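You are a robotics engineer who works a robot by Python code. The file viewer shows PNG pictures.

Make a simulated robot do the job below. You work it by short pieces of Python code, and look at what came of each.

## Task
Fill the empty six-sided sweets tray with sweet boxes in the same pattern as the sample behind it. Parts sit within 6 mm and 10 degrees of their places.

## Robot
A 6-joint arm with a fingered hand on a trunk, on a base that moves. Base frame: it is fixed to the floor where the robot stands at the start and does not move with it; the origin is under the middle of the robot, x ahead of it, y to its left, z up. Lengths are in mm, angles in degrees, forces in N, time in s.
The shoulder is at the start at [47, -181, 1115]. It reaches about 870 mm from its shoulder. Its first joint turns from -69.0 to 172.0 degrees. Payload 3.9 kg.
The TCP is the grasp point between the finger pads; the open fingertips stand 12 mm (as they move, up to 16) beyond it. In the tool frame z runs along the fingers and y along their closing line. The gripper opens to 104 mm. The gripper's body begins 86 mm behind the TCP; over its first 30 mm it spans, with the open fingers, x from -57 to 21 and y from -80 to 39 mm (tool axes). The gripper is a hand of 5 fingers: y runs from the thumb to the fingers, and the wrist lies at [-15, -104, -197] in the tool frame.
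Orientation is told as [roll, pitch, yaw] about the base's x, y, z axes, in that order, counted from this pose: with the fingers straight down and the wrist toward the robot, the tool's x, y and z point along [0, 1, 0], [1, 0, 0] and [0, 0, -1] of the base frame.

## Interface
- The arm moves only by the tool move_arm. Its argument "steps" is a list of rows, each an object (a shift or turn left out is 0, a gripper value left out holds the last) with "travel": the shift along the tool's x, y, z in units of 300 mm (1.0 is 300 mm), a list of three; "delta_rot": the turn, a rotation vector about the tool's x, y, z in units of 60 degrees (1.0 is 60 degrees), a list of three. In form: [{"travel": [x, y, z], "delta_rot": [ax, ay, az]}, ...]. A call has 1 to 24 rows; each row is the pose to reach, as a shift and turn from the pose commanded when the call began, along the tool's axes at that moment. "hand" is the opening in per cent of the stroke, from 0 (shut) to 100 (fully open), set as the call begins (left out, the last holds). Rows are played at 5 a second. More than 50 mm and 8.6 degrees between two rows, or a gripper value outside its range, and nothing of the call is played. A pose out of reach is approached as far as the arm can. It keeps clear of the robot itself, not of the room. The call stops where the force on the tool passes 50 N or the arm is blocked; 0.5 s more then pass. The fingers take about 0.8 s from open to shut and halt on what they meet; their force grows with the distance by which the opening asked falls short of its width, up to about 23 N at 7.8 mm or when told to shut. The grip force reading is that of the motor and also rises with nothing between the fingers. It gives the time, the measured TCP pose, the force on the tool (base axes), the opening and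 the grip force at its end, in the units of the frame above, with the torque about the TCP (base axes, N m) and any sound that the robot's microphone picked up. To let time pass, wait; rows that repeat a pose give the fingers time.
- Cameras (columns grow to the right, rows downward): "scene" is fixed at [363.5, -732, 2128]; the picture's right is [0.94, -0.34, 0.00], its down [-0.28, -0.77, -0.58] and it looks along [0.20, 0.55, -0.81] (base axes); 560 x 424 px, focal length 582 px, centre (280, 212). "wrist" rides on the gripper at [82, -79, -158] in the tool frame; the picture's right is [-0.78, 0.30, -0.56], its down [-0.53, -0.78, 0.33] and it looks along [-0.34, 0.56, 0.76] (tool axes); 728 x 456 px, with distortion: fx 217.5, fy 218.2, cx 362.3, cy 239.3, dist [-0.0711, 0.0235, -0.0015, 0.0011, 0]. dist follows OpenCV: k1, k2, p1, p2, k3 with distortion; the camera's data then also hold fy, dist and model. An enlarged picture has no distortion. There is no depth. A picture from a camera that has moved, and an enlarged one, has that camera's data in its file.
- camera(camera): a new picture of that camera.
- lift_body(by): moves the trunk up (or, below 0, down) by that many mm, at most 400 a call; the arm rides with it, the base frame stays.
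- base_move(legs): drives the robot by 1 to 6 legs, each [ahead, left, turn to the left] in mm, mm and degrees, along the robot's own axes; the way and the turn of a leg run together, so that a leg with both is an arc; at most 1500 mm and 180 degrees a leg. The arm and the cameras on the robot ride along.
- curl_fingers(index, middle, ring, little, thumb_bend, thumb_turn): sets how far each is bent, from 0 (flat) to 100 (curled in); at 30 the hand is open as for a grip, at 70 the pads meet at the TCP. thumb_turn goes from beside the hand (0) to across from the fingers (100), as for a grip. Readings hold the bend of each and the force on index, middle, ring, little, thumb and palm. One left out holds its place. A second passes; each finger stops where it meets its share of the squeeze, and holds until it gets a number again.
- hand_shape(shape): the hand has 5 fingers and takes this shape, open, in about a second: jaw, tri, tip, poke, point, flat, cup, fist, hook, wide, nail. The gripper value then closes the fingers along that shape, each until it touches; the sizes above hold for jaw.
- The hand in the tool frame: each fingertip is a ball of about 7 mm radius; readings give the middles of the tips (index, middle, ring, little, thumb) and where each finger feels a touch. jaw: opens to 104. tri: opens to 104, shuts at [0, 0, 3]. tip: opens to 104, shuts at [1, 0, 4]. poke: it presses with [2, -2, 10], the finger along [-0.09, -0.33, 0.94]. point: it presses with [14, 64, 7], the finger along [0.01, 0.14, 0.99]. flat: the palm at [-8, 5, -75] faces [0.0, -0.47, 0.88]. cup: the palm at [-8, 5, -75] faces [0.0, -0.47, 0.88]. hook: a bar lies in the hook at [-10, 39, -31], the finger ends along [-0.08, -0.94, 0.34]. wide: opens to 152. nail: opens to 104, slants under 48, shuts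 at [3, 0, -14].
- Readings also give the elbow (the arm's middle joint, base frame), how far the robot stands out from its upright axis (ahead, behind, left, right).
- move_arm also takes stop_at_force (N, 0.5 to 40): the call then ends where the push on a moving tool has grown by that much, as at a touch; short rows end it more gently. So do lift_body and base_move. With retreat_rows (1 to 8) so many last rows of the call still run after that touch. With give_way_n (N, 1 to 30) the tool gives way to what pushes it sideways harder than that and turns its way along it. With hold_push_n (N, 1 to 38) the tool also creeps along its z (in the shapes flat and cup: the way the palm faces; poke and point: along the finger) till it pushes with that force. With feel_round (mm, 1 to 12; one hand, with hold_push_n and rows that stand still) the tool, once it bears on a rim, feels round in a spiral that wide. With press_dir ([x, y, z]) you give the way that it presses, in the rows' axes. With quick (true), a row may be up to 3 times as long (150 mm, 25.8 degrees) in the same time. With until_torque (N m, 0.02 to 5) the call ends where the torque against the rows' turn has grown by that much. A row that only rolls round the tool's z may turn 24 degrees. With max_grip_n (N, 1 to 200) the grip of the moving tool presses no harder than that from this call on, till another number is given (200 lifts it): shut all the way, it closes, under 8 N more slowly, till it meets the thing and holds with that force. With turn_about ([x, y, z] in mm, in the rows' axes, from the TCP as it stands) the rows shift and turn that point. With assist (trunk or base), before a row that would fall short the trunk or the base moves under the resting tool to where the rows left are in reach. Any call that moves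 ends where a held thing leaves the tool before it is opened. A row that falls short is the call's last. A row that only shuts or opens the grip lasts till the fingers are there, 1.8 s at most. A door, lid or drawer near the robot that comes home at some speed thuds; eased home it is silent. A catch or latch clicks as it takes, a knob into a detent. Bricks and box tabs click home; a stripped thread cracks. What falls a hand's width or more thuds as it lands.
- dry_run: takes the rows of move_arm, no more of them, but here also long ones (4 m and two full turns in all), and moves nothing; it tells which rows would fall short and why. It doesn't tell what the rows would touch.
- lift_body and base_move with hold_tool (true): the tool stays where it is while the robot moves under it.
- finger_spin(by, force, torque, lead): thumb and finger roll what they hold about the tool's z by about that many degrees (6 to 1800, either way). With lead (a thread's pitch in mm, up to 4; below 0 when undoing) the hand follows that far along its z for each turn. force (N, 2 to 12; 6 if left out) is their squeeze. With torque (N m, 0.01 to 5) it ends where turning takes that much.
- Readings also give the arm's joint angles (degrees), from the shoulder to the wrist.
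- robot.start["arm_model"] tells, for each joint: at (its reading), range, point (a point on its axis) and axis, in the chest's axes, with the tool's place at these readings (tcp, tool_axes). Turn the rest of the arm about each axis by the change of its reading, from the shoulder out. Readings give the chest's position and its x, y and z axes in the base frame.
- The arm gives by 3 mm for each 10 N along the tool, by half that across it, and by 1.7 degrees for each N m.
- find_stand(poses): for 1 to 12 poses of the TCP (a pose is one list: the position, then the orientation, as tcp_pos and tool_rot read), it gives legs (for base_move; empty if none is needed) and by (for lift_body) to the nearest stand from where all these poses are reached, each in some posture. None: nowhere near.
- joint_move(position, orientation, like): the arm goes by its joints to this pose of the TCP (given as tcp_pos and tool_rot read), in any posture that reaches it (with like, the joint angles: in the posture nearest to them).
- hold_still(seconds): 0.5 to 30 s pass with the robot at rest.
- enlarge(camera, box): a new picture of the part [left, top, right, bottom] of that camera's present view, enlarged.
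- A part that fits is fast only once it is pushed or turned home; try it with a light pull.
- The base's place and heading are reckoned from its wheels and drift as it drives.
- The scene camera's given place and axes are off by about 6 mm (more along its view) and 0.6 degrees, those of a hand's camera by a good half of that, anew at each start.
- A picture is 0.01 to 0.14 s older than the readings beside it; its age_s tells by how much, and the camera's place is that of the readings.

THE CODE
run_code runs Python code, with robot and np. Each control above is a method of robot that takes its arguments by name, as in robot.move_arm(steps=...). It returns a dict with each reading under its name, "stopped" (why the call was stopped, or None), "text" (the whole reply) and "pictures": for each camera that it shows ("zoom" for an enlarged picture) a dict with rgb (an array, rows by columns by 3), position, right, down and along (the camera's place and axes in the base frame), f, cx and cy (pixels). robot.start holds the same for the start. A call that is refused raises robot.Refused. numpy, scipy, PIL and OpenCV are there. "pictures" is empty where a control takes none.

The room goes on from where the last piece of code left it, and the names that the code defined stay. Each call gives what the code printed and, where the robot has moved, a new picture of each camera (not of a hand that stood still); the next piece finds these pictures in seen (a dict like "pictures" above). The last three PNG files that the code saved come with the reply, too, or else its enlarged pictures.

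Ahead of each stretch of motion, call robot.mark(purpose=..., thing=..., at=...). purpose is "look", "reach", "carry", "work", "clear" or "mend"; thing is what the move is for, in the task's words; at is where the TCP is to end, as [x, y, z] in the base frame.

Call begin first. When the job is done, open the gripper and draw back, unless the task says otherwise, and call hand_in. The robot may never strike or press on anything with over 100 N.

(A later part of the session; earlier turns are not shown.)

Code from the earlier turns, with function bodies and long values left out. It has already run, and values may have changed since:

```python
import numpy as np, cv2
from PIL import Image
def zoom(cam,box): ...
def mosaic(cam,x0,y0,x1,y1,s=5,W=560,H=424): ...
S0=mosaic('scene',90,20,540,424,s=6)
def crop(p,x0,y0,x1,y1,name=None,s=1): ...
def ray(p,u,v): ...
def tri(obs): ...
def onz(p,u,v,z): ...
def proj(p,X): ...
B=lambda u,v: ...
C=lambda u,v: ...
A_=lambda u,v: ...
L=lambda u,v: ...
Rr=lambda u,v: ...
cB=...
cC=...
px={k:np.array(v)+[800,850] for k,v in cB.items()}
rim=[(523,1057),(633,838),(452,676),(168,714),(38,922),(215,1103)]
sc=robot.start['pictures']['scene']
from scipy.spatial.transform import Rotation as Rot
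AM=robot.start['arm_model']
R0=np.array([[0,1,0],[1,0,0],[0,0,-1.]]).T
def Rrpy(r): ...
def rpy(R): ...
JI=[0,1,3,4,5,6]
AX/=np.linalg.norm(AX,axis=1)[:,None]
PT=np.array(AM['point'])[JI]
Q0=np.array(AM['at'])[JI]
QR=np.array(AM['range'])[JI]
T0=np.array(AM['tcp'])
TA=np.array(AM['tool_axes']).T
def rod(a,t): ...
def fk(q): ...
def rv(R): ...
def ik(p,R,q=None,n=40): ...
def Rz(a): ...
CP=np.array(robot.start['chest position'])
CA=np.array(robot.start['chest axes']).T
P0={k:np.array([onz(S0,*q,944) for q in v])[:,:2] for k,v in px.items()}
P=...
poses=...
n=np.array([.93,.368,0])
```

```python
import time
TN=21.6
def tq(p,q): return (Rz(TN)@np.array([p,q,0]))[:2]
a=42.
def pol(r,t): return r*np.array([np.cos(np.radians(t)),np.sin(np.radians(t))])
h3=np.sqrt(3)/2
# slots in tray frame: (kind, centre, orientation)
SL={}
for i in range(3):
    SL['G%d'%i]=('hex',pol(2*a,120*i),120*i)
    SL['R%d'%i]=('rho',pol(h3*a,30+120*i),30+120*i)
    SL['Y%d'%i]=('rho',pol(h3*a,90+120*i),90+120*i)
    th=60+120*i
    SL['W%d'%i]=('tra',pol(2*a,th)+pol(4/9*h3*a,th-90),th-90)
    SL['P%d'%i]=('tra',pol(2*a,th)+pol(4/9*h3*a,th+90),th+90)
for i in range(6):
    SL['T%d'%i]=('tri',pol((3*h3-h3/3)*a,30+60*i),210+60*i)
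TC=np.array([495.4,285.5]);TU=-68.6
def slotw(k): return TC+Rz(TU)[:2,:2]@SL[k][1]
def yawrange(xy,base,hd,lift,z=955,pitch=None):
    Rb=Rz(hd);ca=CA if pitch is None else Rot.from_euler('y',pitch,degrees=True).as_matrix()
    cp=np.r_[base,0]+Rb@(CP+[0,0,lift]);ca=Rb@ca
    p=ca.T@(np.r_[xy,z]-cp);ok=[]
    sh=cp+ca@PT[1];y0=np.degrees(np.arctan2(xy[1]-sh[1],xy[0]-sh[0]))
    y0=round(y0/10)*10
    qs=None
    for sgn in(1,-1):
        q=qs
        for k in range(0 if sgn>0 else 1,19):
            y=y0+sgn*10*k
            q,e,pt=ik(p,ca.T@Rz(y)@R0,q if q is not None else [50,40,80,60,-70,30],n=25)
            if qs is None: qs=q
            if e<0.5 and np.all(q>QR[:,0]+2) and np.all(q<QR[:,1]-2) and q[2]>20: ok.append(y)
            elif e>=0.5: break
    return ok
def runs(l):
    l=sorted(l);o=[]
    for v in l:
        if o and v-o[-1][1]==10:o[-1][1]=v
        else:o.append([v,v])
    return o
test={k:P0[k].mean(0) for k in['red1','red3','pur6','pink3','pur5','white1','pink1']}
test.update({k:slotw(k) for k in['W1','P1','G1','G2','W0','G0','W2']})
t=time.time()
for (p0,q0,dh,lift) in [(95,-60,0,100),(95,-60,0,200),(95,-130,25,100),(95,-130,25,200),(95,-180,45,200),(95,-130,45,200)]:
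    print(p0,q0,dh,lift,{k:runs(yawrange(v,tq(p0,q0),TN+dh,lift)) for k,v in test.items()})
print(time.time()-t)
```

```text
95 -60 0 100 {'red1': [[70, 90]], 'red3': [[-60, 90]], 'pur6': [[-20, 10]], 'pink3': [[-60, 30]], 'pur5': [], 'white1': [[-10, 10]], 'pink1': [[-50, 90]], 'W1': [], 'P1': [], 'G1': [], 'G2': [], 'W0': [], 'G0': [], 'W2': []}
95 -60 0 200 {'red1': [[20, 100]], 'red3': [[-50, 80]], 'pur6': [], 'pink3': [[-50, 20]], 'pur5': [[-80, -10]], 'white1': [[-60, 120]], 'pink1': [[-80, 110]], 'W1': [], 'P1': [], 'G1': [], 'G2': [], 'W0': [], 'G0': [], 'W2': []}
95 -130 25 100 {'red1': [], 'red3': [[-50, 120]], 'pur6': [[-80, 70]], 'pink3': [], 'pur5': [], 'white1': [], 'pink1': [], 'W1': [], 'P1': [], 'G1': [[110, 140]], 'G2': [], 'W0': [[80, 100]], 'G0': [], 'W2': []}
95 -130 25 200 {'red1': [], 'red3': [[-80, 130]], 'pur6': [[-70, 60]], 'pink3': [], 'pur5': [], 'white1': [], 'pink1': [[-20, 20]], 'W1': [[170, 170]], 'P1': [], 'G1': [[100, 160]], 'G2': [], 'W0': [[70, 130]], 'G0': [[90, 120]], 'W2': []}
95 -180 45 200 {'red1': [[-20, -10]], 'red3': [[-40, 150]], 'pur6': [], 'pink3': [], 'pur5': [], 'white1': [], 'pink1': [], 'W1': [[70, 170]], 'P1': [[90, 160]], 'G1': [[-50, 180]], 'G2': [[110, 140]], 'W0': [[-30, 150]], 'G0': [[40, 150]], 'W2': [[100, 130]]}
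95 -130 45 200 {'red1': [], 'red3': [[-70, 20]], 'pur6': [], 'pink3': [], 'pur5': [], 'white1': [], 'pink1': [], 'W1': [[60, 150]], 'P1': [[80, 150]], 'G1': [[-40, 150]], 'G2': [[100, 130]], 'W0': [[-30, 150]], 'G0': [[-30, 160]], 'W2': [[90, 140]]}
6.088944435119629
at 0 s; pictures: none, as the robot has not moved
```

```python
KX=np.array([[[0,-a_[2],a_[1]],[a_[2],0,-a_[0]],[-a_[1],a_[0],0]] for a_ in AX]);KX2=KX@KX
def fkb(q):
    N=len(q);R=np.tile(np.eye(3),(N,1,1));t=np.zeros((N,3));ax=np.zeros((N,6,3));pt=np.zeros((N,6,3))
    d=np.radians(q-Q0)
    for i in range(6):
        ax[:,i]=R@AX[i];pt[:,i]=R@PT[i]+t
        Ri=np.eye(3)+np.sin(d[:,i])[:,None,None]*KX[i]+(1-np.cos(d[:,i]))[:,None,None]*KX2[i]
        R=R@Ri;t=pt[:,i]-R@PT[i]
    return R@T0+t,R@TA,ax,pt
def ikb(p,R,q,n=25):
    q=q.copy()
    for it in range(n):
        P,Rc,ax,pt=fkb(q);e=np.c_[p-P,200*Rot.from_matrix(R@Rc.transpose(0,2,1)).as_rotvec()]
        J=np.concatenate([np.cross(ax,P[:,None]-pt),200*ax],2).transpose(0,2,1)
        dq=np.degrees((J.transpose(0,2,1)@np.linalg.solve(J@J.transpose(0,2,1)+25*np.eye(6),e[...,None]))[...,0])
        q+=dq*np.minimum(1,25/np.maximum(np.abs(dq).max(1),1e-9))[:,None]
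    q=(q+180)%360-180
    return q,np.linalg.norm(e,axis=1),pt
YW=np.arange(-130,220,10)
def feas(xys,base,hd,lift,z=955,pitch=None,cpl=None,seed=[50,40,80,60,-80,30],full=False):
    Rb=Rz(hd);ca=CA if pitch is None else Rot.from_euler('y',pitch,degrees=True).as_matrix()
    cp=np.r_[base,0]+Rb@((CP+[0,0,lift]) if cpl is None else cpl);ca=Rb@ca
    p=np.array([ca.T@(np.r_[xy,z]-cp) for xy in xys for y in YW]);R=np.array([ca.T@Rz(y)@R0 for xy in xys for y in YW])
    q,e,pt=ikb(p,R,np.tile(np.array(seed,float),(len(p),1)))
    ok=(e<0.5)&np.all(q>QR[:,0]+2,1)&np.all(q<QR[:,1]-2,1)&(q[:,2]>20)
    if full: return ok.reshape(len(xys),-1),q.reshape(len(xys),-1,6),e.reshape(len(xys),-1),(pt@ca.T+cp).reshape(len(xys),-1,6,3)
    return ok.reshape(len(xys),-1)
ok,q,e,pt=feas(list(test.values()),tq(95,-130),TN+25,200,full=True)
for i,k in enumerate(test):
    print(k,runs(YW[ok[i]].tolist()))
    if k in('red1','W1','pink3'):
        for j in range(0,len(YW),3):print('   ',YW[j],q[i,j],round(e[i,j],1),pt[i,j,2])
print(fk(np.array([0,0,0,0,0,0.]))[2:])
```

```text
red1 [[-50, 10], [130, 160]]
    -130 [  24.     2.8  107.7   -1.1 -160.5  174. ] 0.0 [ 393.6 -100.2 1005.7]
    -100 [  20.8   -4.9  106.2  -42.1 -144.7  119.5] 0.0 [ 349.3  -82.9 1000.3]
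    -70 [  13.7  -11.5  113.5  -56.3 -125.1   87.7] 0.0 [294.3 -85.8 995.7]
    -40 [   5.1  -16.3  123.6  -56.1 -105.3   61.7] 0.0 [ 241.6 -102.5  996.7]
    -10 [ -2.7 -14.3 134.  -41.8 -93.3  37. ] 0.0 [ 219.4 -141.9  995. ]
    20 [-10.3   1.5 142.6 -14.7 -90.6  22.9] 0.0 [ 254.5 -237.1  992.1]
    50 [-25.1  43.2 145.5  15.9 -69.6  33.4] 0.0 [ 390.9 -409.4 1097.3]
    80 [-32.9  86.5 146.4  61.8 -25.    2.7] 159.5 [ 486.7 -411.6 1174.1]
    110 [-26.7  92.6 135.3  85.2 -29.  -28.3] 34.6 [ 514.5 -401.1 1198.4]
    140 [ -2.   63.  126.1  94.6 -79.1 -62.6] 0.0 [ 516.4 -376.3 1162.3]
    170 [  12.9   42.2  119.8   89.7 -117.4  -82.2] 0.0 [ 496.2 -291.9 1073.6]
    200 [  20.2   25.5  117.3   77.8 -147.1 -104.1] 0.0 [ 466.9 -206.9 1029.8]
red3 [[-80, 130]]
pur6 [[-70, 60]]
pink3 [[-100, -40], [40, 60]]
    -130 [  60.1   41.1   23.9   -3.  -109.6  124.1] 66.5 [ 623.9 -144.7 1247. ]
    -100 [ 55.9  43.3  26.5  -7.4 -96.  108.5] 0.0 [ 601.5 -187.4 1175.9]
    -70 [ 26.6  51.6  63.   11.1 -94.2  94. ] 0.0 [ 553.  -286.1 1130.3]
    -40 [ -0.9  68.3  80.5  32.  -72.6  87.6] 0.0 [ 530.7 -379.5 1190.1]
    -10 [-49.3 102.8  87.   54.1 -21.7  95.9] 83.7 [ 536.7 -401.8 1257.3]
    20 [ -6.6  73.7  79.8  70.9 -38.4  16.3] 73.5 [ 564.9 -376.6 1312.1]
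    50 [  0.3  79.   56.4 113.5 -50.1 -50.3] 0.0 [ 550.7 -383.7 1249.1]
    80 [ 55.1  60.5  18.5  74.  -94.1 -92. ] 88.5 [ 573.9 -324.8 1200.4]
    110 [  74.3   50.8    7.2   35.4 -122.6 -139.3] 177.5 [ 607.  -242.2 1206.5]
    140 [  69.    46.9   15.3   19.8 -128.9 -168. ] 179.4 [ 601.2 -226.9 1184.2]
    170 [  62.7   43.7   25.4   12.6 -132.6  168.4] 154.9 [ 627.7 -154.3 1263.3]
    200 [  84.8   40.7   -9.6  -10.9 -105.7  149.4] 103.2 [ 618.3 -157.5 1221.2]
pur5 []
white1 [[-50, -40], [180, 190]]
pink1 [[-30, 20], [110, 150]]
W1 [[170, 170]]
    -130 [  74.1  -26.    19.9    6.5 -120.9 -148.5] 69.3 [ 402.4  139.4 1288.7]
    -100 [  79.1  -30.1    5.4   -6.3 -117.  -174.5] 84.5 [ 352.4  125.8 1186.1]
    -70 [  79.3  -34.3   -1.   -24.4 -109.4  158. ] 63.3 [ 331.   130.6 1190.4]
    -40 [  63.4  -38.2   19.7  -52.1 -101.9  121.6] 0.0 [ 309.9  132.6 1191.9]
    -10 [ 42.3 -42.2  50.  -70.4 -87.   82.5] 0.0 [ 250.5   95.  1129.4]
    20 [ 31.4 -44.7  68.1 -66.1 -69.7  45. ] 0.0 [ 213.6   71.7 1111.3]
    50 [ 29.1 -43.4  79.8 -43.7 -66.5   4. ] 0.0 [ 213.4   63.1 1101.4]
    80 [ 33.1 -36.5  84.3 -17.3 -77.8 -28.5] 0.0 [ 253.    61.  1087.1]
    110 [ 40.7 -28.2  79.6   5.1 -91.4 -51.2] 0.0 [ 312.1   64.1 1085.8]
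    140 [  51.3  -22.6   65.    20.3 -101.7  -72.9] 0.0 [ 366.4   79.3 1113.1]
    170 [  67.6  -20.8   35.5   26.2 -105.   -99.4] 0.0 [ 408.2  109.7 1183.9]
    200 [  68.4  -22.7   33.5   18.3 -118.2 -122. ] 34.7 [ 417.1  129.4 1254.7]
P1 []
G1 [[100, 160]]
G2 []
W0 [[70, 130]]
G0 [[90, 120]]
W2 []
(array([[-0., -1.,  0.],
       [-1.,  0., -0.],
       [-0., -1.,  0.],
       [ 0., -0., -1.],
       [-0., -1.,  0.],
       [ 0., -0., -1.]]), array([[  38.1, -107.6,    1.3],
       [  38. , -177.3,    1.5],
       [  68.4, -178.5, -329.4],
       [  38.7, -178.9, -426.5],
       [  38.9, -241.3, -632.3],
       [  39. , -241.6, -687.3]]))
at 0 s; pictures: none, as the robot has not moved
```

```python
import matplotlib
```

```text
Traceback (most recent call last):
  File "code10", line 1, in <module>
    import matplotlib
ModuleNotFoundError: No module named 'matplotlib'
at 0 s; pictures: none, as the robot has not moved
```

```python
import os;print(os.cpu_count())
YW=np.arange(-150,180,10)
GX=np.arange(100,821,40);GY=np.arange(-900,381,40)
def rmap(lift,seed,pitch=None,z=955,cpl=None):
    xys=[(x,y) for x in GX for y in GY]
    ok,q,e,pt=feas(xys,[0,0],0,lift,z=z,seed=seed,pitch=pitch,cpl=cpl,full=True)
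    ok&=(np.abs(q[...,4])>15)&(np.sign(q[...,4])==np.sign(seed[4]))
    return ok.reshape(len(GX),len(GY),-1),q.reshape(len(GX),len(GY),-1,6),pt.reshape(len(GX),len(GY),-1,6,3)
MAP={}
t=time.time()
for lift in(100,220):
  for br,seed in dict(A=[40,30,80,10,-85,0],B=[40,30,80,-150,85,150]).items():
    MAP[lift,br]=rmap(lift,seed)
    print(lift,br,time.time()-t)
    c=MAP[lift,br][0].sum(2)
    print('    '+' '.join('%2d'%(abs(y)//10) for y in GY[::-1]))
    for i in range(len(GX))[::-1]:print('%3d '%GX[i]+' '.join('%2d'%v if v else ' .' for v in c[i,::-1]))
```

```text
.  .  .  .  .  .  .  .  .  3  5  9 10 11 10 10 10 10  8  7  4  .  .  .  .  .  .  .  .  .  .  .  .
700  .  .  .  .  .  .  .  .  1  4  6  8 14 15 15 15 15 14 13 12 10  8  5  .  .  .  .  .  .  .  .  .  .
660  .  .  .  .  .  .  .  .  2  5  7  9 11 19 20 19 19 18 17 16 14 13 11  8  4  .  .  .  .  .  .  .  .
620  .  .  .  .  .  .  .  .  3  5  7  8  9 13 18 18 19 19 20 20 19 17 15 12 10  7  .  .  .  .  .  .  .
580  .  .  .  .  .  .  .  .  .  1  2  4  5  8 15 16 16 17 17 17 18 21 18 17 14 11  8  .  .  .  .  .  .
540  .  .  .  .  .  .  .  .  .  .  .  1  2  5  9 15 16 16 16 16 16 17 18 20 17 14 11  7  .  .  .  .  .
500  .  .  .  .  .  .  .  .  .  .  .  .  1  2  6 16 15 16 15 15 15 15 16 18 18 18 15 11  8  .  .  .  .
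460  .  .  .  .  .  .  .  .  .  .  .  .  .  .  1 12 16 15 13 10  8  8  7  9  9 13 15 14 11  5  .  .  .
420  .  .  .  .  .  .  .  .  .  .  .  .  .  .  4  9 15  8  6  5  4  5  4  5  6  7  8 11 10  9  2  .  .
380  .  .  .  .  .  .  .  .  .  .  .  .  .  .  2  6  8  3  4  3  2  2  2  3  4  4  5  8  8  7  7  .  .
340  .  .  .  .  .  .  .  .  .  .  .  .  .  .  2  4  4  3  2  2  2  1  2  2  1  1  2  3  7  6  5  3  .
300  .  .  .  .  .  .  .  .  .  .  .  .  .  .  .  3  2  2  1  2  1  1  .  1  1  2  2  2  3  5  4  5  .
260  .  .  .  .  .  .  .  .  .  .  .  .  .  .  .  .  2  1  1  .  .  .  .  .  .  1  1  2  1  2  2  2  .
220  .  .  .  .  .  .  .  .  .  .  .  .  .  .  .  .  .  .  .  .  .  .  .  .  .  .  3  1  .  .  2  2  2
180  .  .  .  .  .  .  .  .  .  .  .  .  .  .  .  .  .  .  .  .  .  .  .  .  .  .  .  .  1  .  .  1  .
140  .  .  .  .  .  .  .  .  .  .  .  .  .  .  .  .  .  .  .  .  .  .  .  .  .  .  .  .  .  .  .  .  .
100  .  .  .  .  .  .  .  .  .  .  .  .  .  .  .  .  .  .  .  .  .  .  .  .  .  .  .  .  .  .  .  .  .
100 B 14.266544103622437
    38 34 30 26 22 18 14 10  6  2  2  6 10 14 18 22 26 30 34 38 42 46 50 54 58 62 66 70 74 78 82 86 90
820  .  .  .  .  .  .  .  .  .  .  .  .  .  .  .  .  .  .  .  .  .  .  .  .  .  .  .  .  .  .  .  .  .
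780  .  .  .  .  .  .  .  .  .  .  .  .  .  .  .  .  .  .  .  .  .  .  .  .  .  .  .  .  .  .  .  .  .
740  .  .  .  .  .  .  .  .  1  2  4  5  5  7  6  6  5  5  3  2  .  .  .  .  .  .  .  .  .  .  .  .  .
700  .  .  .  .  .  .  .  1  2  5  9 10  9 11 10 11 10  9  8  5  5  3  1  .  .  .  .  .  .  .  .  .  .
660  .  .  .  .  .  .  1  2  4  5  9 13 14 13 13 13 12 12 11  9  7  7  5  3  .  .  .  .  .  .  .  .  .
620  .  .  .  .  .  2  3  3  5  6  9 11 15 15 13 12 11 10 10  9  9 10 10  5  5  2  .  .  .  .  .  .  .
580  .  .  .  .  .  1  4  5  7  9  7  8 11 12 11  9  9 10 11 11 10 10  9 10  7  5  2  .  .  .  .  .  .
540  .  .  .  .  .  .  5  4  4  4  6  6  8 10  7  6  8  9 10 12 11 12 11 10 10  8  5  2  .  .  .  .  .
500  .  .  .  .  .  .  .  2  2  2  3  5  6  9  7  8  9 10 12 12 13 14 15 13 11  9  8  6  2  .  .  .  .
460  .  .  .  .  .  .  .  .  .  .  2  5  5  5  6  8 11 13 12 13 11 11 10 11 11 10 12  9  5  1  .  .  .
420  .  .  .  .  .  .  .  .  .  .  .  4  4  5  7 10 12 12  9  8  7  5  6  6  7  7  7  7  8  5  .  .  .
380  .  .  .  .  .  .  .  .  .  .  .  .  4  6  8  9 10  7  6  5  5  3  3  4  4  5  5  6  6  8  4  .  .
340  .  .  .  .  .  .  .  .  .  .  .  .  3  6  6  5  3  3  3  3  2  1  1  1  2  3  4  3  3  2  6  .  .
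300  .  .  .  .  .  .  .  .  .  .  .  .  3  4  4  3  2  2  1  2  2  .  .  1  .  1  3  1  3  2  2  3  .
260  .  .  .  .  .  .  .  .  .  .  .  .  1  4  3  2  1  1  .  .  .  .  .  .  .  .  2  .  1  2  2  2  .
220  .  .  .  .  .  .  .  .  .  .  .  .  .  2  2  1  1  .  .  .  .  .  .  .  .  .  1  .  .  1  1  1  .
180  .  .  .  .  .  .  .  .  .  .  .  .  .  .  1  1  .  .  .  .  .  .  .  .  .  .  .  1  .  .  1  1  .
140  .  .  .  .  .  .  .  .  .  .  .  .  .  .  .  1  .  .  .  .  .  .  .  .  .  .  .  .  1  .  .  .  .
100  .  .  .  .  .  .  .  .  .  .  .  .  .  .  .  .  .  .  .  .  .  .  .  .  .  .  .  .  .  1  .  .  .
220 A 22.188450574874878
    38 34 30 26 22 18 14 10  6  2  2  6 10 14 18 22 26 30 34 38 42 46 50 54 58 62 66 70 74 78 82 86 90
820  .  .  .  .  .  .  .  .  .  .  .  .  .  .  .  .  .  .  .  .  .  .  .  .  .  .  .  .  .  .  .  .  .
780  .  .  .  .  .  .  .  .  .  .  .  .  .  .  .  .  .  .  .  .  .  .  .  .  .  .  .  .  .  .  .  .  .
740  .  .  .  .  .  .  .  .  .  .  3  5  6  7  7  7  7  5  4  .  .  .  .  .  .  .  .  .  .  .  .  .  .
700  .  .  .  .  .  .  .  .  .  3  5  9 12 13 12 12 12 12 10  9  7  4  .  .  .  .  .  .  .  .  .  .  .
660  .  .  .  .  .  .  .  .  2  5  7  9 12 17 17 17 17 16 15 13 12 10  7  4  .  .  .  .  .  .  .  .  .
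620  .  .  .  .  .  .  .  .  2  5  7  9 12 21 22 21 21 20 19 18 16 15 12 10  7  .  .  .  .  .  .  .  .
580  .  .  .  .  .  .  .  .  2  6  8 11 12 16 23 23 24 25 23 22 20 18 16 14 11  8  2  .  .  .  .  .  .
540  .  .  .  .  .  .  .  .  .  3  5  6  8 11 20 20 21 21 21 22 24 22 20 17 15 12  9  3  .  .  .  .  .
500  .  .  .  .  .  .  .  .  .  .  3  4  6  9 11 20 20 20 20 20 21 23 24 21 18 15 13  8  .  .  .  .  .
460  .  .  .  .  .  .  .  .  .  .  .  2  5  8 10 20 20 20 20 20 20 20 21 22 22 19 15 12  8  .  .  .  .
420  .  .  .  .  .  .  .  .  .  .  .  1  4  6  9 15 21 20 20 20 16 14 14 16 16 18 18 15 11  6  .  .  .
380  .  .  .  .  .  .  .  .  .  .  .  .  2  5 10 13 21 21 16 14 12 10 11 11 12 11 13 13 11 10  1  .  .
340  .  .  .  .  .  .  .  .  .  .  .  .  1  6  5  9 20 15 13 10  9  7  8  8  8  9  9 10 11  9  5  .  .
300  .  .  .  .  .  .  .  .  .  .  .  .  .  1  3  5  7 10 10  7  5  5  4  5  5  7  6  6  7  8  8  .  .
260  .  .  .  .  .  .  .  .  .  .  .  .  .  .  1  4  4  8  7  5  5  3  4  4  6  5  6  5  5  6  7  3  .
220  .  .  .  .  .  .  .  .  .  .  .  .  .  .  .  1  3  6  4  2  1  .  .  .  2  8  4  1  2  4  4  7  .
180  .  .  .  .  .  .  .  .  .  .  .  .  .  .  .  .  .  4  .  .  .  .  .  .  .  .  7  2  1  1  3  2  .
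140  .  .  .  .  .  .  .  .  .  .  .  .  .  .  .  .  .  .  .  .  .  .  .  .  .  .  2  .  2  .  1  2  .
100  .  .  .  .  .  .  .  .  .  .  .  .  .  .  .  .  .  .  .  .  .  .  .  .  .  .  .  .  2  .  .  1  .
220 B 30.07650899887085
    38 34 30 26 22 18 14 10  6  2  2  6 10 14 18 22 26 30 34 38 42 46 50 54 58 62 66 70 74 78 82 86 90
820  .  .  .  .  .  .  .  .  .  .  .  .  .  .  .  .  .  .  .  .  .  .  .  .  .  .  .  .  .  .  .  .  .
780  .  .  .  .  .  .  .  .  .  .  .  .  .  .  .  .  .  .  .  .  .  .  .  .  .  .  .  .  .  .  .  .  .
740  .  .  .  .  .  .  .  .  .  .  1  2  3  3  2  3  2  1  .  .  .  .  .  .  .  .  .  .  .  .  .  .  .
700  .  .  .  .  .  .  .  1  3  4  6  7  7  9  7  8  7  6  5  5  1  .  .  .  .  .  .  .  .  .  .  .  .
660  .  .  .  .  .  .  .  1  2  5 11 11 12 13 13 11 12 11  8  7  6  4  2  .  .  .  .  .  .  .  .  .  .
620  .  .  .  .  .  .  1  3  4  6 10 15 16 17 17 16 16 14 13 11  8  8  5  5  1  .  .  .  .  .  .  .  .
580  .  .  .  .  .  2  3  4  6  7  9 13 18 18 17 15 14 13 12 13 13 10  9  5  6  3  .  .  .  .  .  .  .
540  .  .  .  .  .  1  4  6  8 10 10 11 13 17 15 14 14 13 15 12 11 12 11  9  7  7  4  .  .  .  .  .  .
500  .  .  .  .  .  .  5  7  6  6  7  9 11 16 14 13 12 12 12 13 15 13 12 11 11  8  6  3  .  .  .  .  .
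460  .  .  .  .  .  .  .  4  5  5  6  8 10 12 13 12 12 12 13 14 15 16 15 13 12 10  8  6  3  .  .  .  .
420  .  .  .  .  .  .  .  .  3  4  5  7  9 10 15 14 12 13 14 15 16 15 15 14 14 14 12  9  6  2  .  .  .
380  .  .  .  .  .  .  .  .  1  4  5  7  8 10 13 14 12 14 14 12 11 11 11 12 11 10 10 11  8  3  .  .  .
340  .  .  .  .  .  .  .  .  .  2  5  7  8  7 11 14 13 10 10  9  9  8  9  9 11  8  8  7  8  7  2  .  .
300  .  .  .  .  .  .  .  .  .  2  5  7  8  7  8 11  8  6  8  8  7  6  7  7  7  8  6  6  6  7  3  .  .
260  .  .  .  .  .  .  .  .  .  1  5  5  6  7  8  5  4  3  4  7  5  7  5  6  6  6  3  4  4  5  6  .  .
220  .  .  .  .  .  .  .  .  .  .  3  4  6  7  7  4  4  2  2  6  5  3  .  3  7  6  2  3  3  4  3  2  .
180  .  .  .  .  .  .  .  .  .  .  1  3  4  6  5  3  3  2  2  4  .  .  .  .  .  4  8  3  .  2  3  1  .
140  .  .  .  .  .  .  .  .  .  .  .  1  3  5  3  3  2  2  .  3  .  .  .  .  .  .  7  3  1  .  2  .  .
100  .  .  .  .  .  .  .  .  .  .  .  .  1  4  3  2  2  .  3  .  .  .  .  .  .  .  .  2  1  .  1  1  .
at 0 s; pictures: none, as the robot has not moved
```

```python
def pose(r): return np.array(r['tcp_pos'],float),Rrpy(r['tool_rot'])
def wmosaic(boxes):
    return [zoom('wrist',b) for b in boxes]
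VIEWS=[]
r0=robot.camera(camera='wrist')
print(r0.keys())
V0=dict(z=wmosaic([[x,y,x+130,y+82] for x in(50,160,270) for y in(0,65,130)]),tcp=pose(robot.start))
robot.mark(purpose='reach',thing='sweet boxes',at=[456,-375,1279])
r=robot.lift_body(by=215)
print(r['text'])
```

```text
dict_keys(['stopped', 'text', 'taken', 'pictures'])
time_s: 3.1
tcp_pos: [437.2, -375.3, 1315.4]
tool_rot: [-0.1, -4.3, 0.3]
ft_force: [0.1, 0.6, -0.3]
ft_torque: [0.01, -0.01, 0.0]
gripper_width: 103.6
grasp_force: 0.0
shape: jaw
bend: [30.0, 30.0, 30.0, 30.0, 30.0, 97.0]
finger forces: [0.0, 0.1, 0.0, 0.0, 0.0, 0.0]
fingertips: [[5.6, 58.1, 3.2], [-10.7, 58.6, 4.3], [-27.5, 59.0, -0.8], [-43.0, 57.3, -19.1], [0.2, -59.9, 1.8]]
joint angles: [49.6, 51.8, 0.0, 123.0, 60.7, -116.8, 28.2]
elbow: [185.2, -441.1, 1225.2]
trunk travel left (down, up): [-440.0, 17.0]
robot x, y, heading: [0.8, -0.9, -0.1]
stands out: [511.0, 284.0, 284.0, 526.0]
chest position: [-28.9, -4.5, 1335.6]
chest axes: [[1.0, 0.0, -0.0022], [0.0, 1.0, 0.0037], [0.0022, -0.0037, 1.0]]
the hand was carried 19.0 mm aside
at 3 s; pictures: scene, wrist, 062_zoom.png, 063_zoom.png, 064_zoom.png
```

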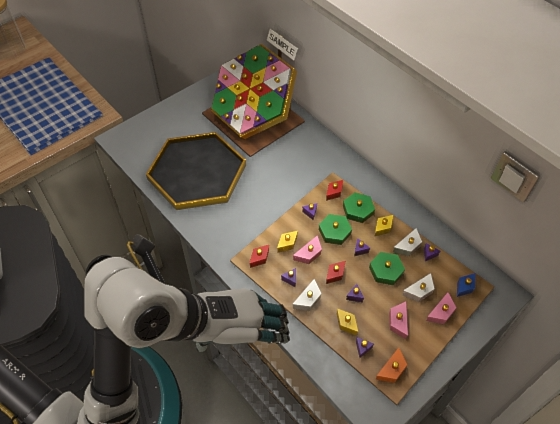

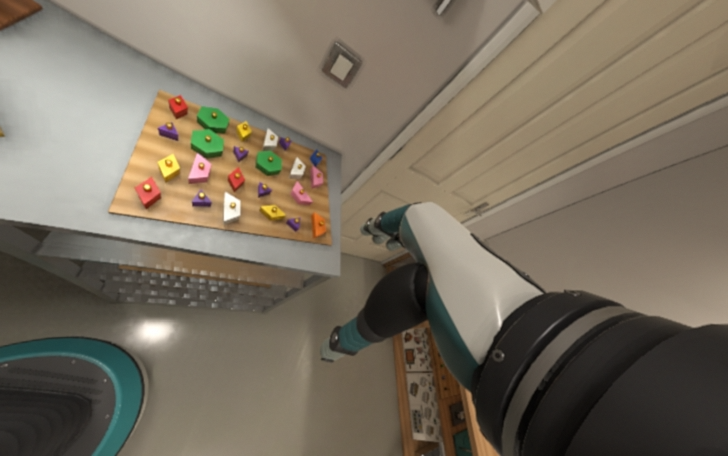

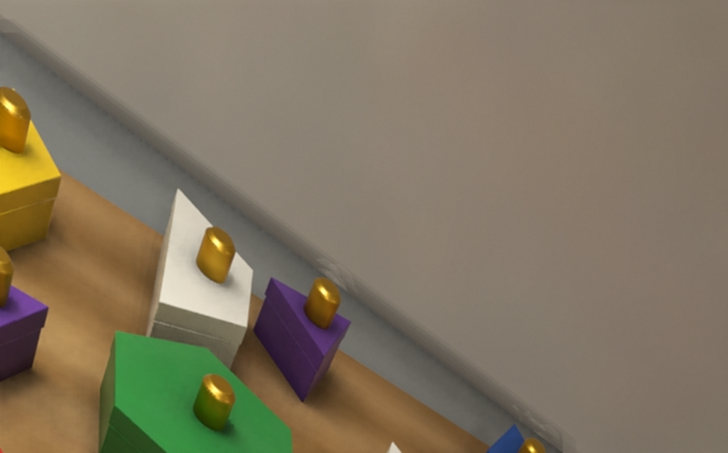

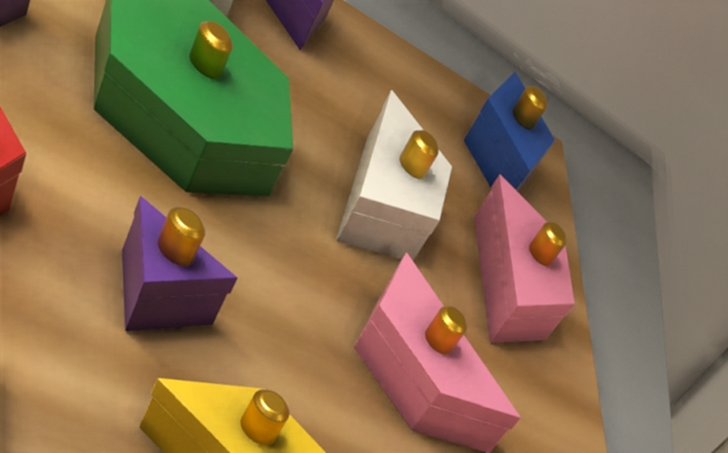

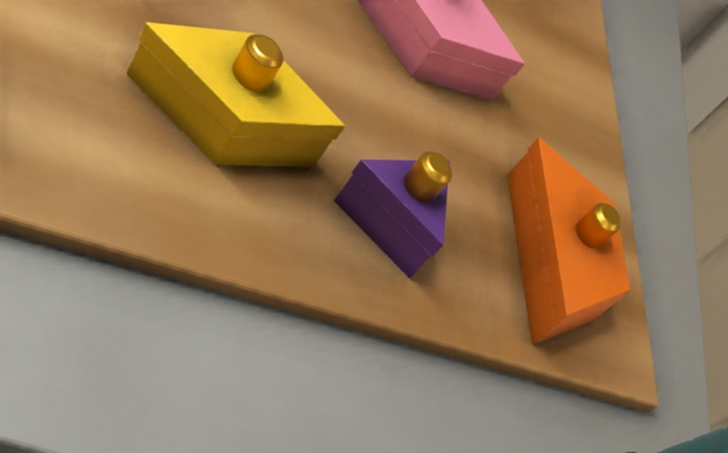

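```python
RL=r
V1=dict(z=wmosaic([[x,y,x+130,y+82] for x in(105,210) for y in(85,130,170)]),tcp=pose(r))
CP=np.array(r['chest position']);CA=np.array(r['chest axes']).T
YW=np.arange(-170,150,10)
GX=np.arange(40,761,20);GY=np.arange(-900,161,20)
t=time.time()
M=rmap(0,[30,30,90,10,-80,0]);print(time.time()-t)
c=M[0].sum(2)
print('    '+' '.join('%2d'%(abs(y)//10) for y in GY[::-2]))
for i in range(len(GX))[::-2]:print('%3d '%GX[i]+' '.join('%2d'%v if v else ' .' for v in c[i,::-2]))
for x,y in[(500,-180),(400,-180),(340,-180),(460,0),(460,-80),(300,-400),(200,-500),(200,-660),(400,-500)]:
    i=list(GX).index(x);j=list(GY).index(y);print(x,y,runs(YW[M[0][i,j]].tolist()))
```

```text
15.616145610809326
    16 12  8  4  0  4  8 12 16 20 24 28 32 36 40 44 48 52 56 60 64 68 72 76 80 84 88
760  .  .  .  .  .  .  .  .  .  .  .  .  .  .  .  .  .  .  .  .  .  .  .  .  .  .  .
720  .  .  .  .  .  .  .  1  3  2  2  .  .  .  .  .  .  .  .  .  .  .  .  .  .  .  .
680  .  .  .  1  4  7 10 10 10 10 10  9  8  7  5  .  .  .  .  .  .  .  .  .  .  .  .
640  .  .  1  2  5  7 10 15 15 14 15 14 13 13 11  9  7  1  .  .  .  .  .  .  .  .  .
600  .  .  1  3  6  8 10 16 19 19 19 18 18 17 15 13 11  9  6  .  .  .  .  .  .  .  .
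560  .  .  1  5  7  9 12 15 24 24 23 23 22 21 20 17 16 14 11  7  1  .  .  .  .  .  .
520  .  .  .  5  8  8  9 10 15 21 21 21 23 23 24 21 20 17 15 12  8  3  .  .  .  .  .
480  .  .  .  .  2  4  6  8 10 20 20 20 20 21 21 23 24 21 18 16 12  9  3  .  .  .  .
440  .  .  .  .  .  2  5  7  9 14 20 20 20 20 20 21 21 22 22 19 15 12  8  .  .  .  .
400  .  .  .  .  .  .  3  5  8 12 20 20 20 20 20 20 20 19 21 22 18 15 11  7  .  .  .
360  .  .  .  .  .  .  1  5  8 11 20 21 20 17 14 13 12 11 13 14 16 14 11  9  4  .  .
320  .  .  .  .  .  .  .  4  7 12 15 22 15 13 10 10  8  8  9  9 11 12 10 10  7  .  .
280  .  .  .  .  .  .  .  1  3  5  8 13 12  9  7  7  5  5  5  7  7  9 10  9  9  4  .
240  .  .  .  .  .  .  .  .  .  3  3 10  8  7  5  4  3  4  5  6  6  6  8  6  5  7  .
200  .  .  .  .  .  .  .  .  .  1  2  3  5  3  1  .  2  .  3  6  6  3  5  6  3  4  .
160  .  .  .  .  .  .  .  .  .  .  .  2  2  .  1  .  .  .  .  .  7  2  2  3  3  3  2
120  .  .  .  .  .  .  .  .  .  .  .  .  .  .  .  .  .  .  .  .  .  5  .  1  2  1  1
 80  .  .  .  .  .  .  .  .  .  .  .  .  .  .  .  .  .  .  .  .  .  3  .  .  1  2  1
 40  .  .  .  .  .  .  .  .  .  .  .  .  .  .  .  .  .  .  .  .  .  .  .  .  .  1  .
500 -180 [[-100, -80], [-50, 90]]
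400 -180 [[-10, 80]]
340 -180 [[0, 90]]
460 0 [[90, 90]]
460 -80 [[40, 80]]
300 -400 [[-80, -50], [80, 120]]
200 -500 [[-170, -170]]
200 -660 [[-160, -160], [60, 90]]
400 -500 [[-110, -10], [20, 90]]
at 3 s; pictures: 070_zoom.png, 071_zoom.png, 072_zoom.png
```

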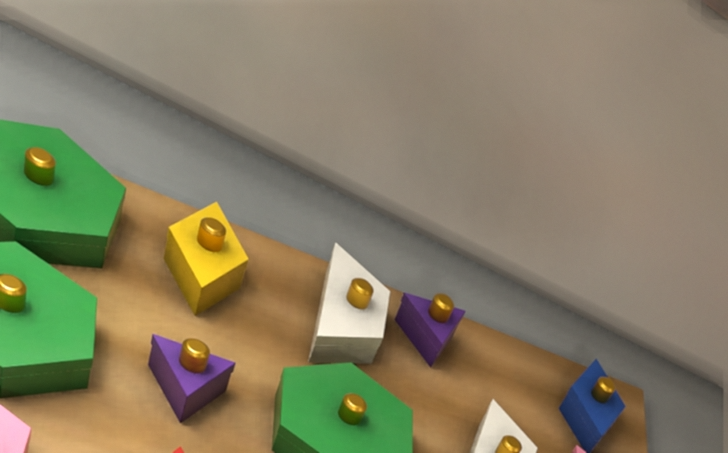

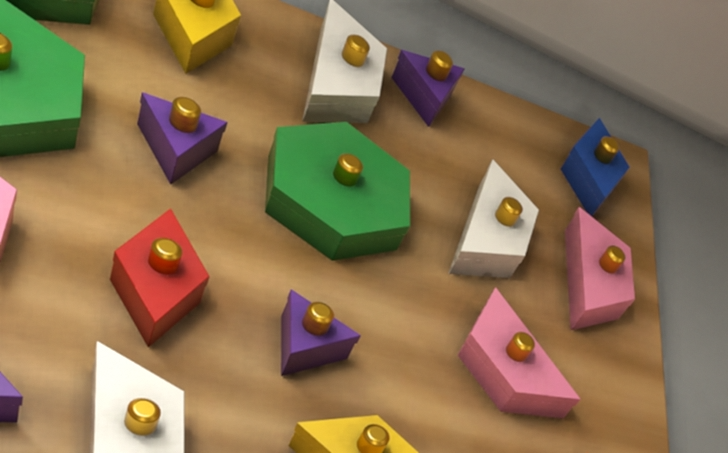

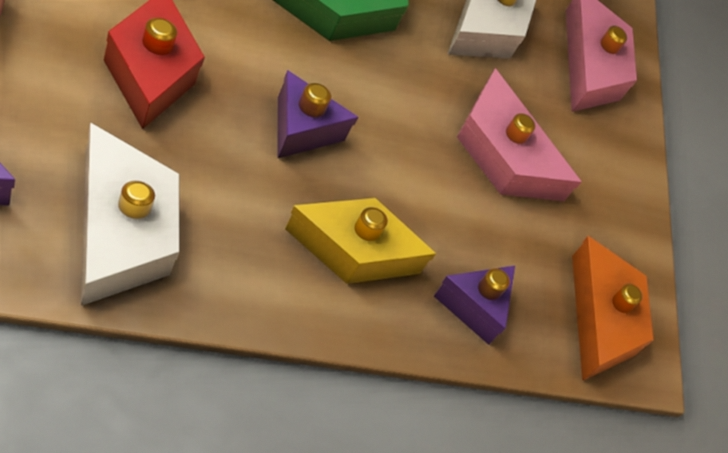

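```python
from scipy.optimize import linear_sum_assignment
def tiny(): Image.fromarray(np.zeros((8,8,3),np.uint8)).save('t.png')
def shape(kind,d=0.6):
    if kind=='hex': V=np.array([pol(a,60*i) for i in range(6)])
    if kind=='tri': V=np.array([pol(a/np.sqrt(3),120*i) for i in range(3)])
    if kind=='rho': V=np.array([[h3*a,0],[0,a/2],[-h3*a,0],[0,-a/2]])
    if kind=='tra':
        c=4/9*h3*a;V=np.array([[-c,-a],[h3*a-c,-a/2],[h3*a-c,a/2],[-c,a]])
    return inset(V,d)
def normals(V):
    E=np.roll(V,-1,0)-V;N=np.c_[E[:,1],-E[:,0]];return N/np.linalg.norm(N,axis=1)[:,None]
def inset(V,d):
    N=normals(V);Np=np.roll(N,1,0)
    return V-d*(N+Np)/(1+(N*Np).sum(1))[:,None]
SYM=dict(hex=60,tri=120,rho=180,tra=360)
KIND={k:dict(red='rho',yel='rho',blu='rho',gre='hex',pur='tri',whi='tra',pin='tra',ora='tra')[k[:3]] for k in P0}
def R2(t): return Rz(t)[:2,:2]
PP={}
for k,P in P0.items():
    V=shape(KIND[k]);best=None
    for s in range(len(V)):
        Q=np.roll(P,s,0);A1=V-V.mean(0);B1=Q-Q.mean(0)
        th=np.degrees(np.arctan2((A1[:,0]*B1[:,1]-A1[:,1]*B1[:,0]).sum(),(A1*B1).sum()))
        e=np.abs(A1@R2(th).T-B1).max()
        if best is None or e<best[0]-1e-6:best=(e,np.r_[Q.mean(0)-R2(th)@V.mean(0),th])
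    PP[k]=best[1];print(k,best[1],round(best[0],2))
t=time.time()
OK=M[0].copy();QM=M[1].copy()
for seed in([10,60,90,70,-60,-20],[30,0,90,-60,-80,60]):
    m=rmap(0,seed);new=m[0]&~OK;QM[new]=m[1][new];OK|=m[0]
print(time.time()-t)
for x,y in[(500,-180),(400,-180),(340,-180),(460,0),(460,-80),(300,-400),(200,-500),(200,-660),(400,-500),(300,-660),(400,-600)]:
    i=list(GX).index(x);j=list(GY).index(y);print(x,y,runs(YW[OK[i,j]].tolist()))
```

```text
red1 [ 564.4  -35.7 -151. ] 0.65
yel1 [ 641.5  -19.1 -155.5] 0.5
pink1 [681.5 -64.7 -66.3] 0.5
pur1 [ 614.1 -115.8  159.8] 0.3
white1 [ 634.6 -177.5  -58.3] 0.55
green1 [764.6 -25.4 150. ] 1.13
green2 [846.4  15.2 140.8] 1.47
red3 [ 810.9   87.3 -151.8] 0.39
pur2 [728.9  46.8 145.4] 0.28
yel2 [ 882.2  -56.  -155.7] 0.48
pur3 [ 799.9  -97.2 -155. ] 0.18
red2 [ 717.7 -137.9 -153.5] 0.19
pur4 [ 737.5 -206.9  179.6] 0.13
green3 [ 835.6 -168.6  148. ] 1.35
yel3 [ 692.2 -263.2  108.1] 0.51
pur5 [ 701.3 -328.5  107.5] 0.04
orange [ 741.1 -392.4  -61.3] 0.6
pink2 [ 803.3 -297.1  155.6] 0.27
pink3 [ 905.7 -310.3  -62.3] 0.93
white2 [ 885.1 -245.5  -76.7] 0.44
white3 [ 916.8 -126.5  -67.7] 0.62
pur6 [ 952.1 -165.3   92.7] 0.67
blue [ 988.4 -271.6 -152.9] 0.5
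36.25825023651123
500 -180 [[-100, -80], [-50, 90]]
400 -180 [[-10, 80]]
340 -180 [[0, 90]]
460 0 [[90, 90]]
460 -80 [[40, 80]]
300 -400 [[-80, -50], [80, 120]]
200 -500 [[-170, -170]]
200 -660 [[-160, -160], [60, 90]]
400 -500 [[-110, -10], [20, 90]]
300 -660 [[-140, -100], [20, 50]]
400 -600 [[-160, 50]]
at 3 s; pictures: none, as the robot has not moved
```

```python
from scipy.ndimage import minimum_filter
OKm=OK&np.roll(OK,1,2)&np.roll(OK,-1,2)
COL=dict(G='gre',R='red',Y='yel',W='whi',P='pin',T='pur')
PK=[k for k in PP if k not in('orange','blue')];SK=list(SL)
def look(xy,base,hd,O):
    l=R2(-hd)@(np.array(xy)-base);fi=(l[0]-GX[0])/20;fj=(l[1]-GY[0])/20
    i=int(round(fi));j=int(round(fj))
    if not(0<=i<len(GX) and 0<=j<len(GY)):return np.zeros(len(YW),bool)
    return O[i,j]
def pairs(p0,q0,dh,O=None,TUo=0):
    O=OK if O is None else O
    base=tq(p0,q0);hd=TN+dh
    fp={k:look(PP[k][:2],base,hd,O) for k in PK};fs={k:look(slotw(k),base,hd,O) for k in SK}
    S=np.zeros((21,21),int)
    for i,k in enumerate(PK):
        if not fp[k].any():continue
        for j,s in enumerate(SK):
            if COL[s[0]]!=k[:3] or not fs[s].any():continue
            d0=SL[s][2]+TU-PP[k][2];sy=SYM[KIND[k]]
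            for d in np.arange(d0%sy-360,300,sy):
                n_=int(round(d/10))
                if abs(n_)>=len(YW):continue
                c=(fp[k][:len(YW)-n_]&fs[s][n_:]).sum() if n_>=0 else (fp[k][-n_:]&fs[s][:n_]).sum()
                S[i,j]=max(S[i,j],c)
    return S
def score(S):
    W=np.where(S>0,10+np.minimum(S,3),0);i,j=linear_sum_assignment(-W);return (S[i,j]>0).sum(),W[i,j].sum(),[(PK[a_],SK[b_],S[a_,b_]) for a_,b_ in zip(i,j)]
res=[];t=time.time()
for p0 in(-50,-10,30,70,105):
  for q0 in range(-330,120,30):
    for dh in range(0,91,10):
        S=pairs(p0,q0,dh);res.append((score(S)[1],score(S)[0],p0,q0,dh,S))
res.sort(key=lambda x:-x[0]);print(time.time()-t)
for x in res[:10]:print(x[:5],[(a_,b_) for a_,b_,c in score(x[5])[2] if c==0])
```

```text
2.0617051124572754
(np.int64(270), np.int64(21), 30, -180, 30) []
(np.int64(265), np.int64(21), 70, -180, 30) []
(np.int64(260), np.int64(20), 30, -120, 40) [('white1', 'W2')]
(np.int64(259), np.int64(20), -10, -210, 40) [('pur6', 'T2')]
(np.int64(259), np.int64(20), -10, -180, 40) [('pur6', 'T5')]
(np.int64(259), np.int64(20), -10, -120, 40) [('pur6', 'T5')]
(np.int64(258), np.int64(20), 30, -240, 40) [('pink3', 'P1')]
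(np.int64(258), np.int64(20), 30, -150, 30) [('pur6', 'T4')]
(np.int64(258), np.int64(20), 30, -90, 40) [('white1', 'W2')]
(np.int64(257), np.int64(20), -10, -150, 40) [('pur6', 'T5')]
at 3 s; pictures: none, as the robot has not moved
```

```python
def score2(S):
    W=np.where(S>0,20+np.log(np.minimum(np.maximum(S,1),6))*3,0);i,j=linear_sum_assignment(-W);return (S[i,j]>0).sum(),W[i,j].sum(),[(PK[a_],SK[b_],int(S[a_,b_])) for a_,b_ in zip(i,j)]
res=[];t=time.time()
for p0 in range(-10,106,15):
  for q0 in range(-260,-80,15):
    for dh in range(15,56,5):
        S=pairs(p0,q0,dh);s=score2(S);res.append((round(s[1],1),int(s[0]),p0,q0,dh,S))
res.sort(key=lambda x:-x[0]);print(time.time()-t)
for x in res[:14]:print(x[:5],[(a_,b_,c) for a_,b_,c in score2(x[5])[2] if c<=3])
p0,q0,dh=res[0][2:5]
for k in PK:print(k,R2(-TN-dh)@(PP[k][:2]-tq(p0,q0)),runs((YW[look(PP[k][:2],tq(p0,q0),TN+dh,OK)]).tolist()))
for k in SK:print(k,R2(-TN-dh)@(slotw(k)-tq(p0,q0)),runs((YW[look(slotw(k),tq(p0,q0),TN+dh,OK)]).tolist()))
```

```text
3.418626546859741
(np.float64(521.2), 21, 50, -140, 30) [('pur2', 'T4', 3), ('white2', 'W2', 1)]
(np.float64(517.5), 21, 20, -200, 35) [('pink2', 'P1', 1), ('white2', 'W2', 2), ('pur6', 'T2', 3)]
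(np.float64(517.5), 21, 35, -155, 30) [('pink2', 'P1', 3), ('white2', 'W2', 1), ('pur6', 'T0', 3)]
(np.float64(517.5), 21, 50, -155, 30) [('pur1', 'T4', 2), ('pink2', 'P1', 3), ('white2', 'W2', 1)]
(np.float64(516.9), 21, 20, -170, 40) [('pink1', 'P1', 3), ('white1', 'W0', 2), ('pink2', 'P2', 3), ('white2', 'W2', 1), ('pur6', 'T5', 3)]
(np.float64(516.8), 21, 20, -170, 35) [('pink2', 'P1', 2), ('white2', 'W2', 1), ('pur6', 'T5', 2)]
(np.float64(516.2), 21, 35, -185, 35) [('pink2', 'P1', 1), ('white2', 'W2', 1)]
(np.float64(516.0), 21, 20, -185, 35) [('pink2', 'P1', 1), ('white2', 'W2', 1), ('pur6', 'T5', 3)]
(np.float64(515.9), 21, 35, -170, 35) [('pink1', 'P2', 3), ('pink2', 'P1', 1), ('white2', 'W2', 1)]
(np.float64(509.9), 21, 65, -170, 30) [('pur4', 'T2', 3), ('pur5', 'T3', 2), ('pink2', 'P1', 3), ('white2', 'W2', 2), ('white3', 'W1', 3), ('pur6', 'T4', 1)]
(np.float64(509.4), 21, 50, -170, 30) [('pur5', 'T3', 2), ('pink2', 'P1', 1), ('white2', 'W2', 1), ('pur6', 'T4', 1)]
(np.float64(508.7), 21, 35, -170, 30) [('pur2', 'T3', 2), ('pink2', 'P1', 1), ('white2', 'W2', 1), ('white3', 'W1', 3), ('pur6', 'T0', 3)]
(np.float64(508.5), 21, 50, -185, 30) [('pur2', 'T4', 3), ('pur5', 'T2', 3), ('pink2', 'P1', 1), ('white2', 'W2', 2), ('white3', 'W1', 2), ('pur6', 'T3', 1)]
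(np.float64(507.9), 21, 35, -185, 30) [('pur2', 'T4', 3), ('pur4', 'T2', 2), ('pur5', 'T3', 2), ('pink2', 'P1', 1), ('white2', 'W2', 2), ('white3', 'W1', 2), ('pur6', 'T5', 3)]
red1 [ 349.3 -318.3] [[-90, 20], [50, 110]]
yel1 [ 410.2 -368.4] [[-100, 90]]
pink1 [ 399.3 -428. ] [[-90, 90]]
pur1 [ 317.4 -406.9] [[-80, -40], [70, 110]]
white1 [ 281.8 -461.3] [[-90, -80], [90, 120]]
green1 [ 481.7 -468.8] [[-130, 90]]
green2 [ 564.3 -507.7] [[-100, 30]]
red3 [ 598.8 -435. ] [[-90, 30]]
pur2 [ 516.1 -396. ] [[-140, 90]]
yel2 [ 530.8 -579.9] [[-90, 10]]
pur3 [ 447.4 -541. ] [[-160, 70]]
red2 [ 364.4 -501.9] [[-100, -50], [40, 90]]
pur4 [ 322.6 -560.2] [[-110, -80], [50, 90]]
green3 [ 413.6 -613.4] [[-140, 40]]
yel3 [ 250.4 -559.7] [[-120, -120], [80, 110]]
pur5 [ 204.9 -607.4] [[90, 140]]
pink2 [ 292.8 -667.8] [[-140, -100], [20, 50]]
pink3 [ 346.1 -756.3] [[-120, -10]]
white2 [ 384.1 -699.9] [[-130, 10]]
white3 [ 497.  -650.8] [[-90, -10]]
pur6 [ 488.5 -702.6] [[-80, -20]]
G0 [ 515.9 -137.3] [[-10, 90]]
R0 [ 558. -101.] [[0, 120]]
Y0 [589.6 -83. ] [[10, 100]]
W0 [ 585.9 -145.6] [[-100, 100]]
P0 [ 613.9 -129.5] [[-80, 80]]
G1 [642.2 -65. ] [[-10, 70]]
R1 [589.7 -46.6] [[30, 100]]
Y1 [558.3 -28.3] [[40, 110]]
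W1 [614.4  -0.2] [[30, 80]]
P1 [586.4  16.1] [[60, 100]]
G2 [516.4   8.2] [[70, 140]]
R2 [526.7 -46.4] [[40, 110]]
Y2 [526.6 -82.7] [[20, 100]]
W2 [474.2 -48.2] [[60, 90]]
P2 [474.1 -80.5] [[30, 80]]
T0 [ 557.8 -161.7] [[-120, 110]]
T1 [ 642.  -113.5] [[-70, 70]]
T2 [642.3 -16.5] [[20, 70]]
T3 [558.5  32.3] [[70, 110]]
T4 [474.3 -15.9] [[70, 90]]
T5 [ 474.  -112.9] [[10, 80]]
at 3 s; pictures: none, as the robot has not moved
```

```python
cur=pose(RL)
def row(cur,p,R):
    return dict(travel=(cur[1].T@(np.array(p)-cur[0])/300).tolist(),delta_rot=(np.degrees(rv(cur[1].T@R))/60).tolist())
def Ry_(y): return Rz(y)@R0
for xy in[(250,-560),(320,-410),(474,-16)]:
    ok,q,e,pt=feas([xy],[0,0],0,0,seed=[30,30,90,10,-80,0],full=True)
    print(xy)
    for j in range(5,len(YW),2):print('   ',YW[j],q[0,j],round(e[0,j],1),pt[0,j,2])
for p,y in[((250,-560,955),-30),((320,-410,955),0),((474,-16,955),60),((474,-16,955),80),((586,16,955),50)]:
    print(p,y,robot.dry_run(steps=[row(cur,p,Ry_(y))])['text'])
```

```text
(250, -560)
    -120 [-29.9  77.  113.8  45.6 -99.2 147.6] 2.2 [   8.3 -509.5 1281.3]
    -100 [-32.4  69.6 119.8  34.3 -98.6 133. ] 67.6 [  48.6 -511.7 1331.6]
    -80 [-55.7  95.1 126.1  39.5 -71.6 141.6] 115.0 [ -41.3 -492.9 1231. ]
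    -60 [-41.9  68.7 134.5  45.9 -73.1  90.1] 289.0 [  43.3 -512.1 1323.3]
    -40 [-40.8  89.2 139.4  76.4 -34.9  43. ] 429.9 [ -29.4 -484.7 1205.2]
    -20 [-41.   90.2 133.8  82.6 -24.7  20.6] 392.0 [ -23.8 -488.3 1212.2]
    0 [-51.  108.3  89.6 139.6 -20.6 -32.3] 109.7 [  44.3 -512.2 1334. ]
    20 [-39.2  97.3  86.7 154.2 -21.3 -74. ] 116.8 [  90.8 -502.1 1370.5]
    40 [-39.3  95.2  79.7 160.7 -39.  -99.2] 80.7 [  96.6 -501.2 1364. ]
    60 [ -50.1  106.1   75.   171.9  -47.1 -118.6] 67.1 [  48.4 -511.8 1340. ]
    80 [ -40.    97.8   72.3  150.4  -68.6 -121.2] 0.2 [  61.4 -509.6 1352. ]
    100 [  -7.8   75.7   73.8  111.3  -95.7 -117.8] 0.0 [  27.4 -502.5 1251.3]
    120 [   3.2   67.    73.9   94.5 -112.3 -130.1] 0.0 [  45.9 -486.5 1209. ]
    140 [   7.5   61.3   76.8   80.4 -122.9 -145.5] 0.0 [  59.1 -472.2 1182.8]
(320, -410)
    -120 [   7.4   17.   105.9  -20.9 -128.6  104.2] 0.0 [  79.3 -278.7 1026.3]
    -100 [   1.    18.1  113.3  -21.1 -118.7   89.2] 0.0 [  44.  -284.7 1022.3]
    -80 [  -6.7   22.7  120.7  -14.9 -108.4   78.3] 0.0 [   3.1 -309.8 1029.7]
    -60 [-16.4  33.6 127.   -3.3 -96.   73.3] 0.0 [ -40.3 -364.8 1063.4]
    -40 [-33.5  59.4 130.5   9.4 -74.   82.4] 0.0 [ -59.3 -466.6 1179.3]
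    -20 [-40.9  73.4 131.3  20.4 -52.4  73.1] 69.4 [ -61.1 -429.1 1125.8]
    0 [-38.3  82.9 135.1  58.3 -29.7  26.1] 214.1 [ -30.4 -470.7 1177.1]
    20 [-43.5 113.7 113.8 167.    3.9 -68. ] 107.4 [ 110.3 -489.4 1410.8]
    40 [-38.8 102.1 114.4 135.  -16.4 -59.9] 78.6 [  85.7 -503.  1373.3]
    60 [-42.2 110.4 102.8 156.  -27.  -91.2] 22.5 [  66.4 -507.8 1366.2]
    80 [-15.   77.3 103.2 111.2 -66.8 -78.4] 0.0 [  18.9 -504.6 1258.2]
    100 [  0.4  62.   98.3  99.4 -95.  -89.6] 0.0 [  39.8 -473.9 1180.9]
    120 [   9.8   51.7   95.    89.3 -115.7 -103.4] 0.0 [  73.1 -441.4 1139. ]
    140 [  15.2   43.1   93.9   77.2 -131.9 -119.9] 0.0 [ 101.2 -408.1 1111.1]
(474, -16)
    -120 [  42.5  -33.4   42.7  -48.  -119.4  137.4] 0.0 [ 218.     0.1 1152.7]
    -100 [  33.8  -36.6   53.   -63.  -110.   114.3] 0.0 [ 181.7   15.3 1131.9]
    -80 [ 24.8 -39.8  64.  -72.7 -97.   92.6] 0.0 [ 142.8   30.1 1118. ]
    -60 [ 16.7 -42.9  74.6 -75.8 -82.6  71.1] 0.0 [ 107.3   43.3 1112.4]
    -40 [ 10.8 -45.   84.1 -70.8 -70.2  47.4] 0.0 [  82.2   52.1 1111.8]
    -20 [  8.1 -45.2  92.1 -57.6 -64.5  20.2] 0.0 [  71.7   52.9 1109.6]
    0 [  8.8 -42.3  98.5 -39.7 -68.2  -6.2] 0.0 [  75.9   40.9 1098.9]
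    20 [ 11.5 -36.4 102.2 -21.9 -78.  -26.3] 0.0 [  91.6   14.3 1081.1]
    40 [ 15.5 -29.2 102.4  -5.6 -88.9 -40.8] 0.0 [ 115.1  -20.5 1065.8]
    60 [ 20.3 -22.7  99.1   8.8 -98.7 -53. ] 0.0 [ 143.   -53.9 1060.4]
    80 [  25.9  -18.4   92.7   19.7 -107.3  -65.5] 0.0 [ 173.   -77.6 1066.7]
    100 [  32.   -16.4   83.6   25.6 -115.   -79.7] 0.0 [ 202.6  -88.2 1082.9]
    120 [  38.4  -16.6   72.3   26.  -121.6  -96.2] 0.0 [ 229.5  -87.4 1106.2]
    140 [  44.7  -18.2   59.7   21.1 -126.1 -115. ] 0.0 [ 251.4  -78.6 1133.6]
(250, -560, 955) -30 would fall short: row 1 (row 1: the arm can't take that pose from this posture; short by 409.0 mm and 28.0 degrees; no clear posture reaches the last pose from here; it does with the base -141.0 mm ahead and 141.0 to the left; with assist the robot looks for a place from which the rows are in reach)
fingertips at the last pose, as now bent (base frame): [[305.0, -582.0, 956.0], [298.0, -597.0, 954.0], [289.0, -612.0, 958.0], [280.0, -624.0, 977.0], [201.0, -528.0, 956.0]]
(320, -410, 955) 0 would fall short: row 1 (row 1: the arm can't take that pose from this posture; short by 333.0 mm and 3.0 degrees; no clear posture reaches the last pose from here; it does with the base -100.0 mm ahead and 0.0 to the left; it does with the tool turned by [0.0, 30.0, 0.0] degrees about the base axes; with assist the robot looks for a place from which the rows are in reach)
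fingertips at the last pose, as now bent (base frame): [[380.0, -402.0, 956.0], [381.0, -419.0, 955.0], [381.0, -436.0, 959.0], [379.0, -451.0, 978.0], [263.0, -408.0, 957.0]]
(474, -16, 955) 60 would fall short: row 1 (row 1: joint 5 at its end (1 is at the shoulder); short by 337.0 mm and 39.0 degrees; another posture of the arm reaches the last pose; with assist the robot looks for a place from which the rows are in reach)
fingertips at the last pose, as now bent (base frame): [[501.0, 39.0, 957.0], [516.0, 31.0, 957.0], [531.0, 23.0, 961.0], [543.0, 13.0, 980.0], [447.0, -65.0, 958.0]]
(474, -16, 955) 80 would fall short: row 1 (row 1: joint 5 at its end (1 is at the shoulder); short by 209.0 mm and 33.0 degrees; another posture of the arm reaches the last pose; with assist the robot looks for a place from which the rows are in reach)
fingertips at the last pose, as now bent (base frame): [[481.0, 44.0, 957.0], [498.0, 42.0, 956.0], [515.0, 39.0, 961.0], [529.0, 34.0, 980.0], [467.0, -72.0, 958.0]]
(586, 16, 955) 50 would fall short: row 1 (row 1: joint 5 at its end (1 is at the shoulder); short by 496.0 mm and 45.0 degrees; another posture of the arm reaches the last pose; with assist the robot looks for a place from which the rows are in reach)
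fingertips at the last pose, as now bent (base frame): [[622.0, 66.0, 958.0], [636.0, 56.0, 957.0], [648.0, 45.0, 961.0], [659.0, 33.0, 981.0], [551.0, -28.0, 959.0]]
at 3 s; pictures: scene, wrist
```

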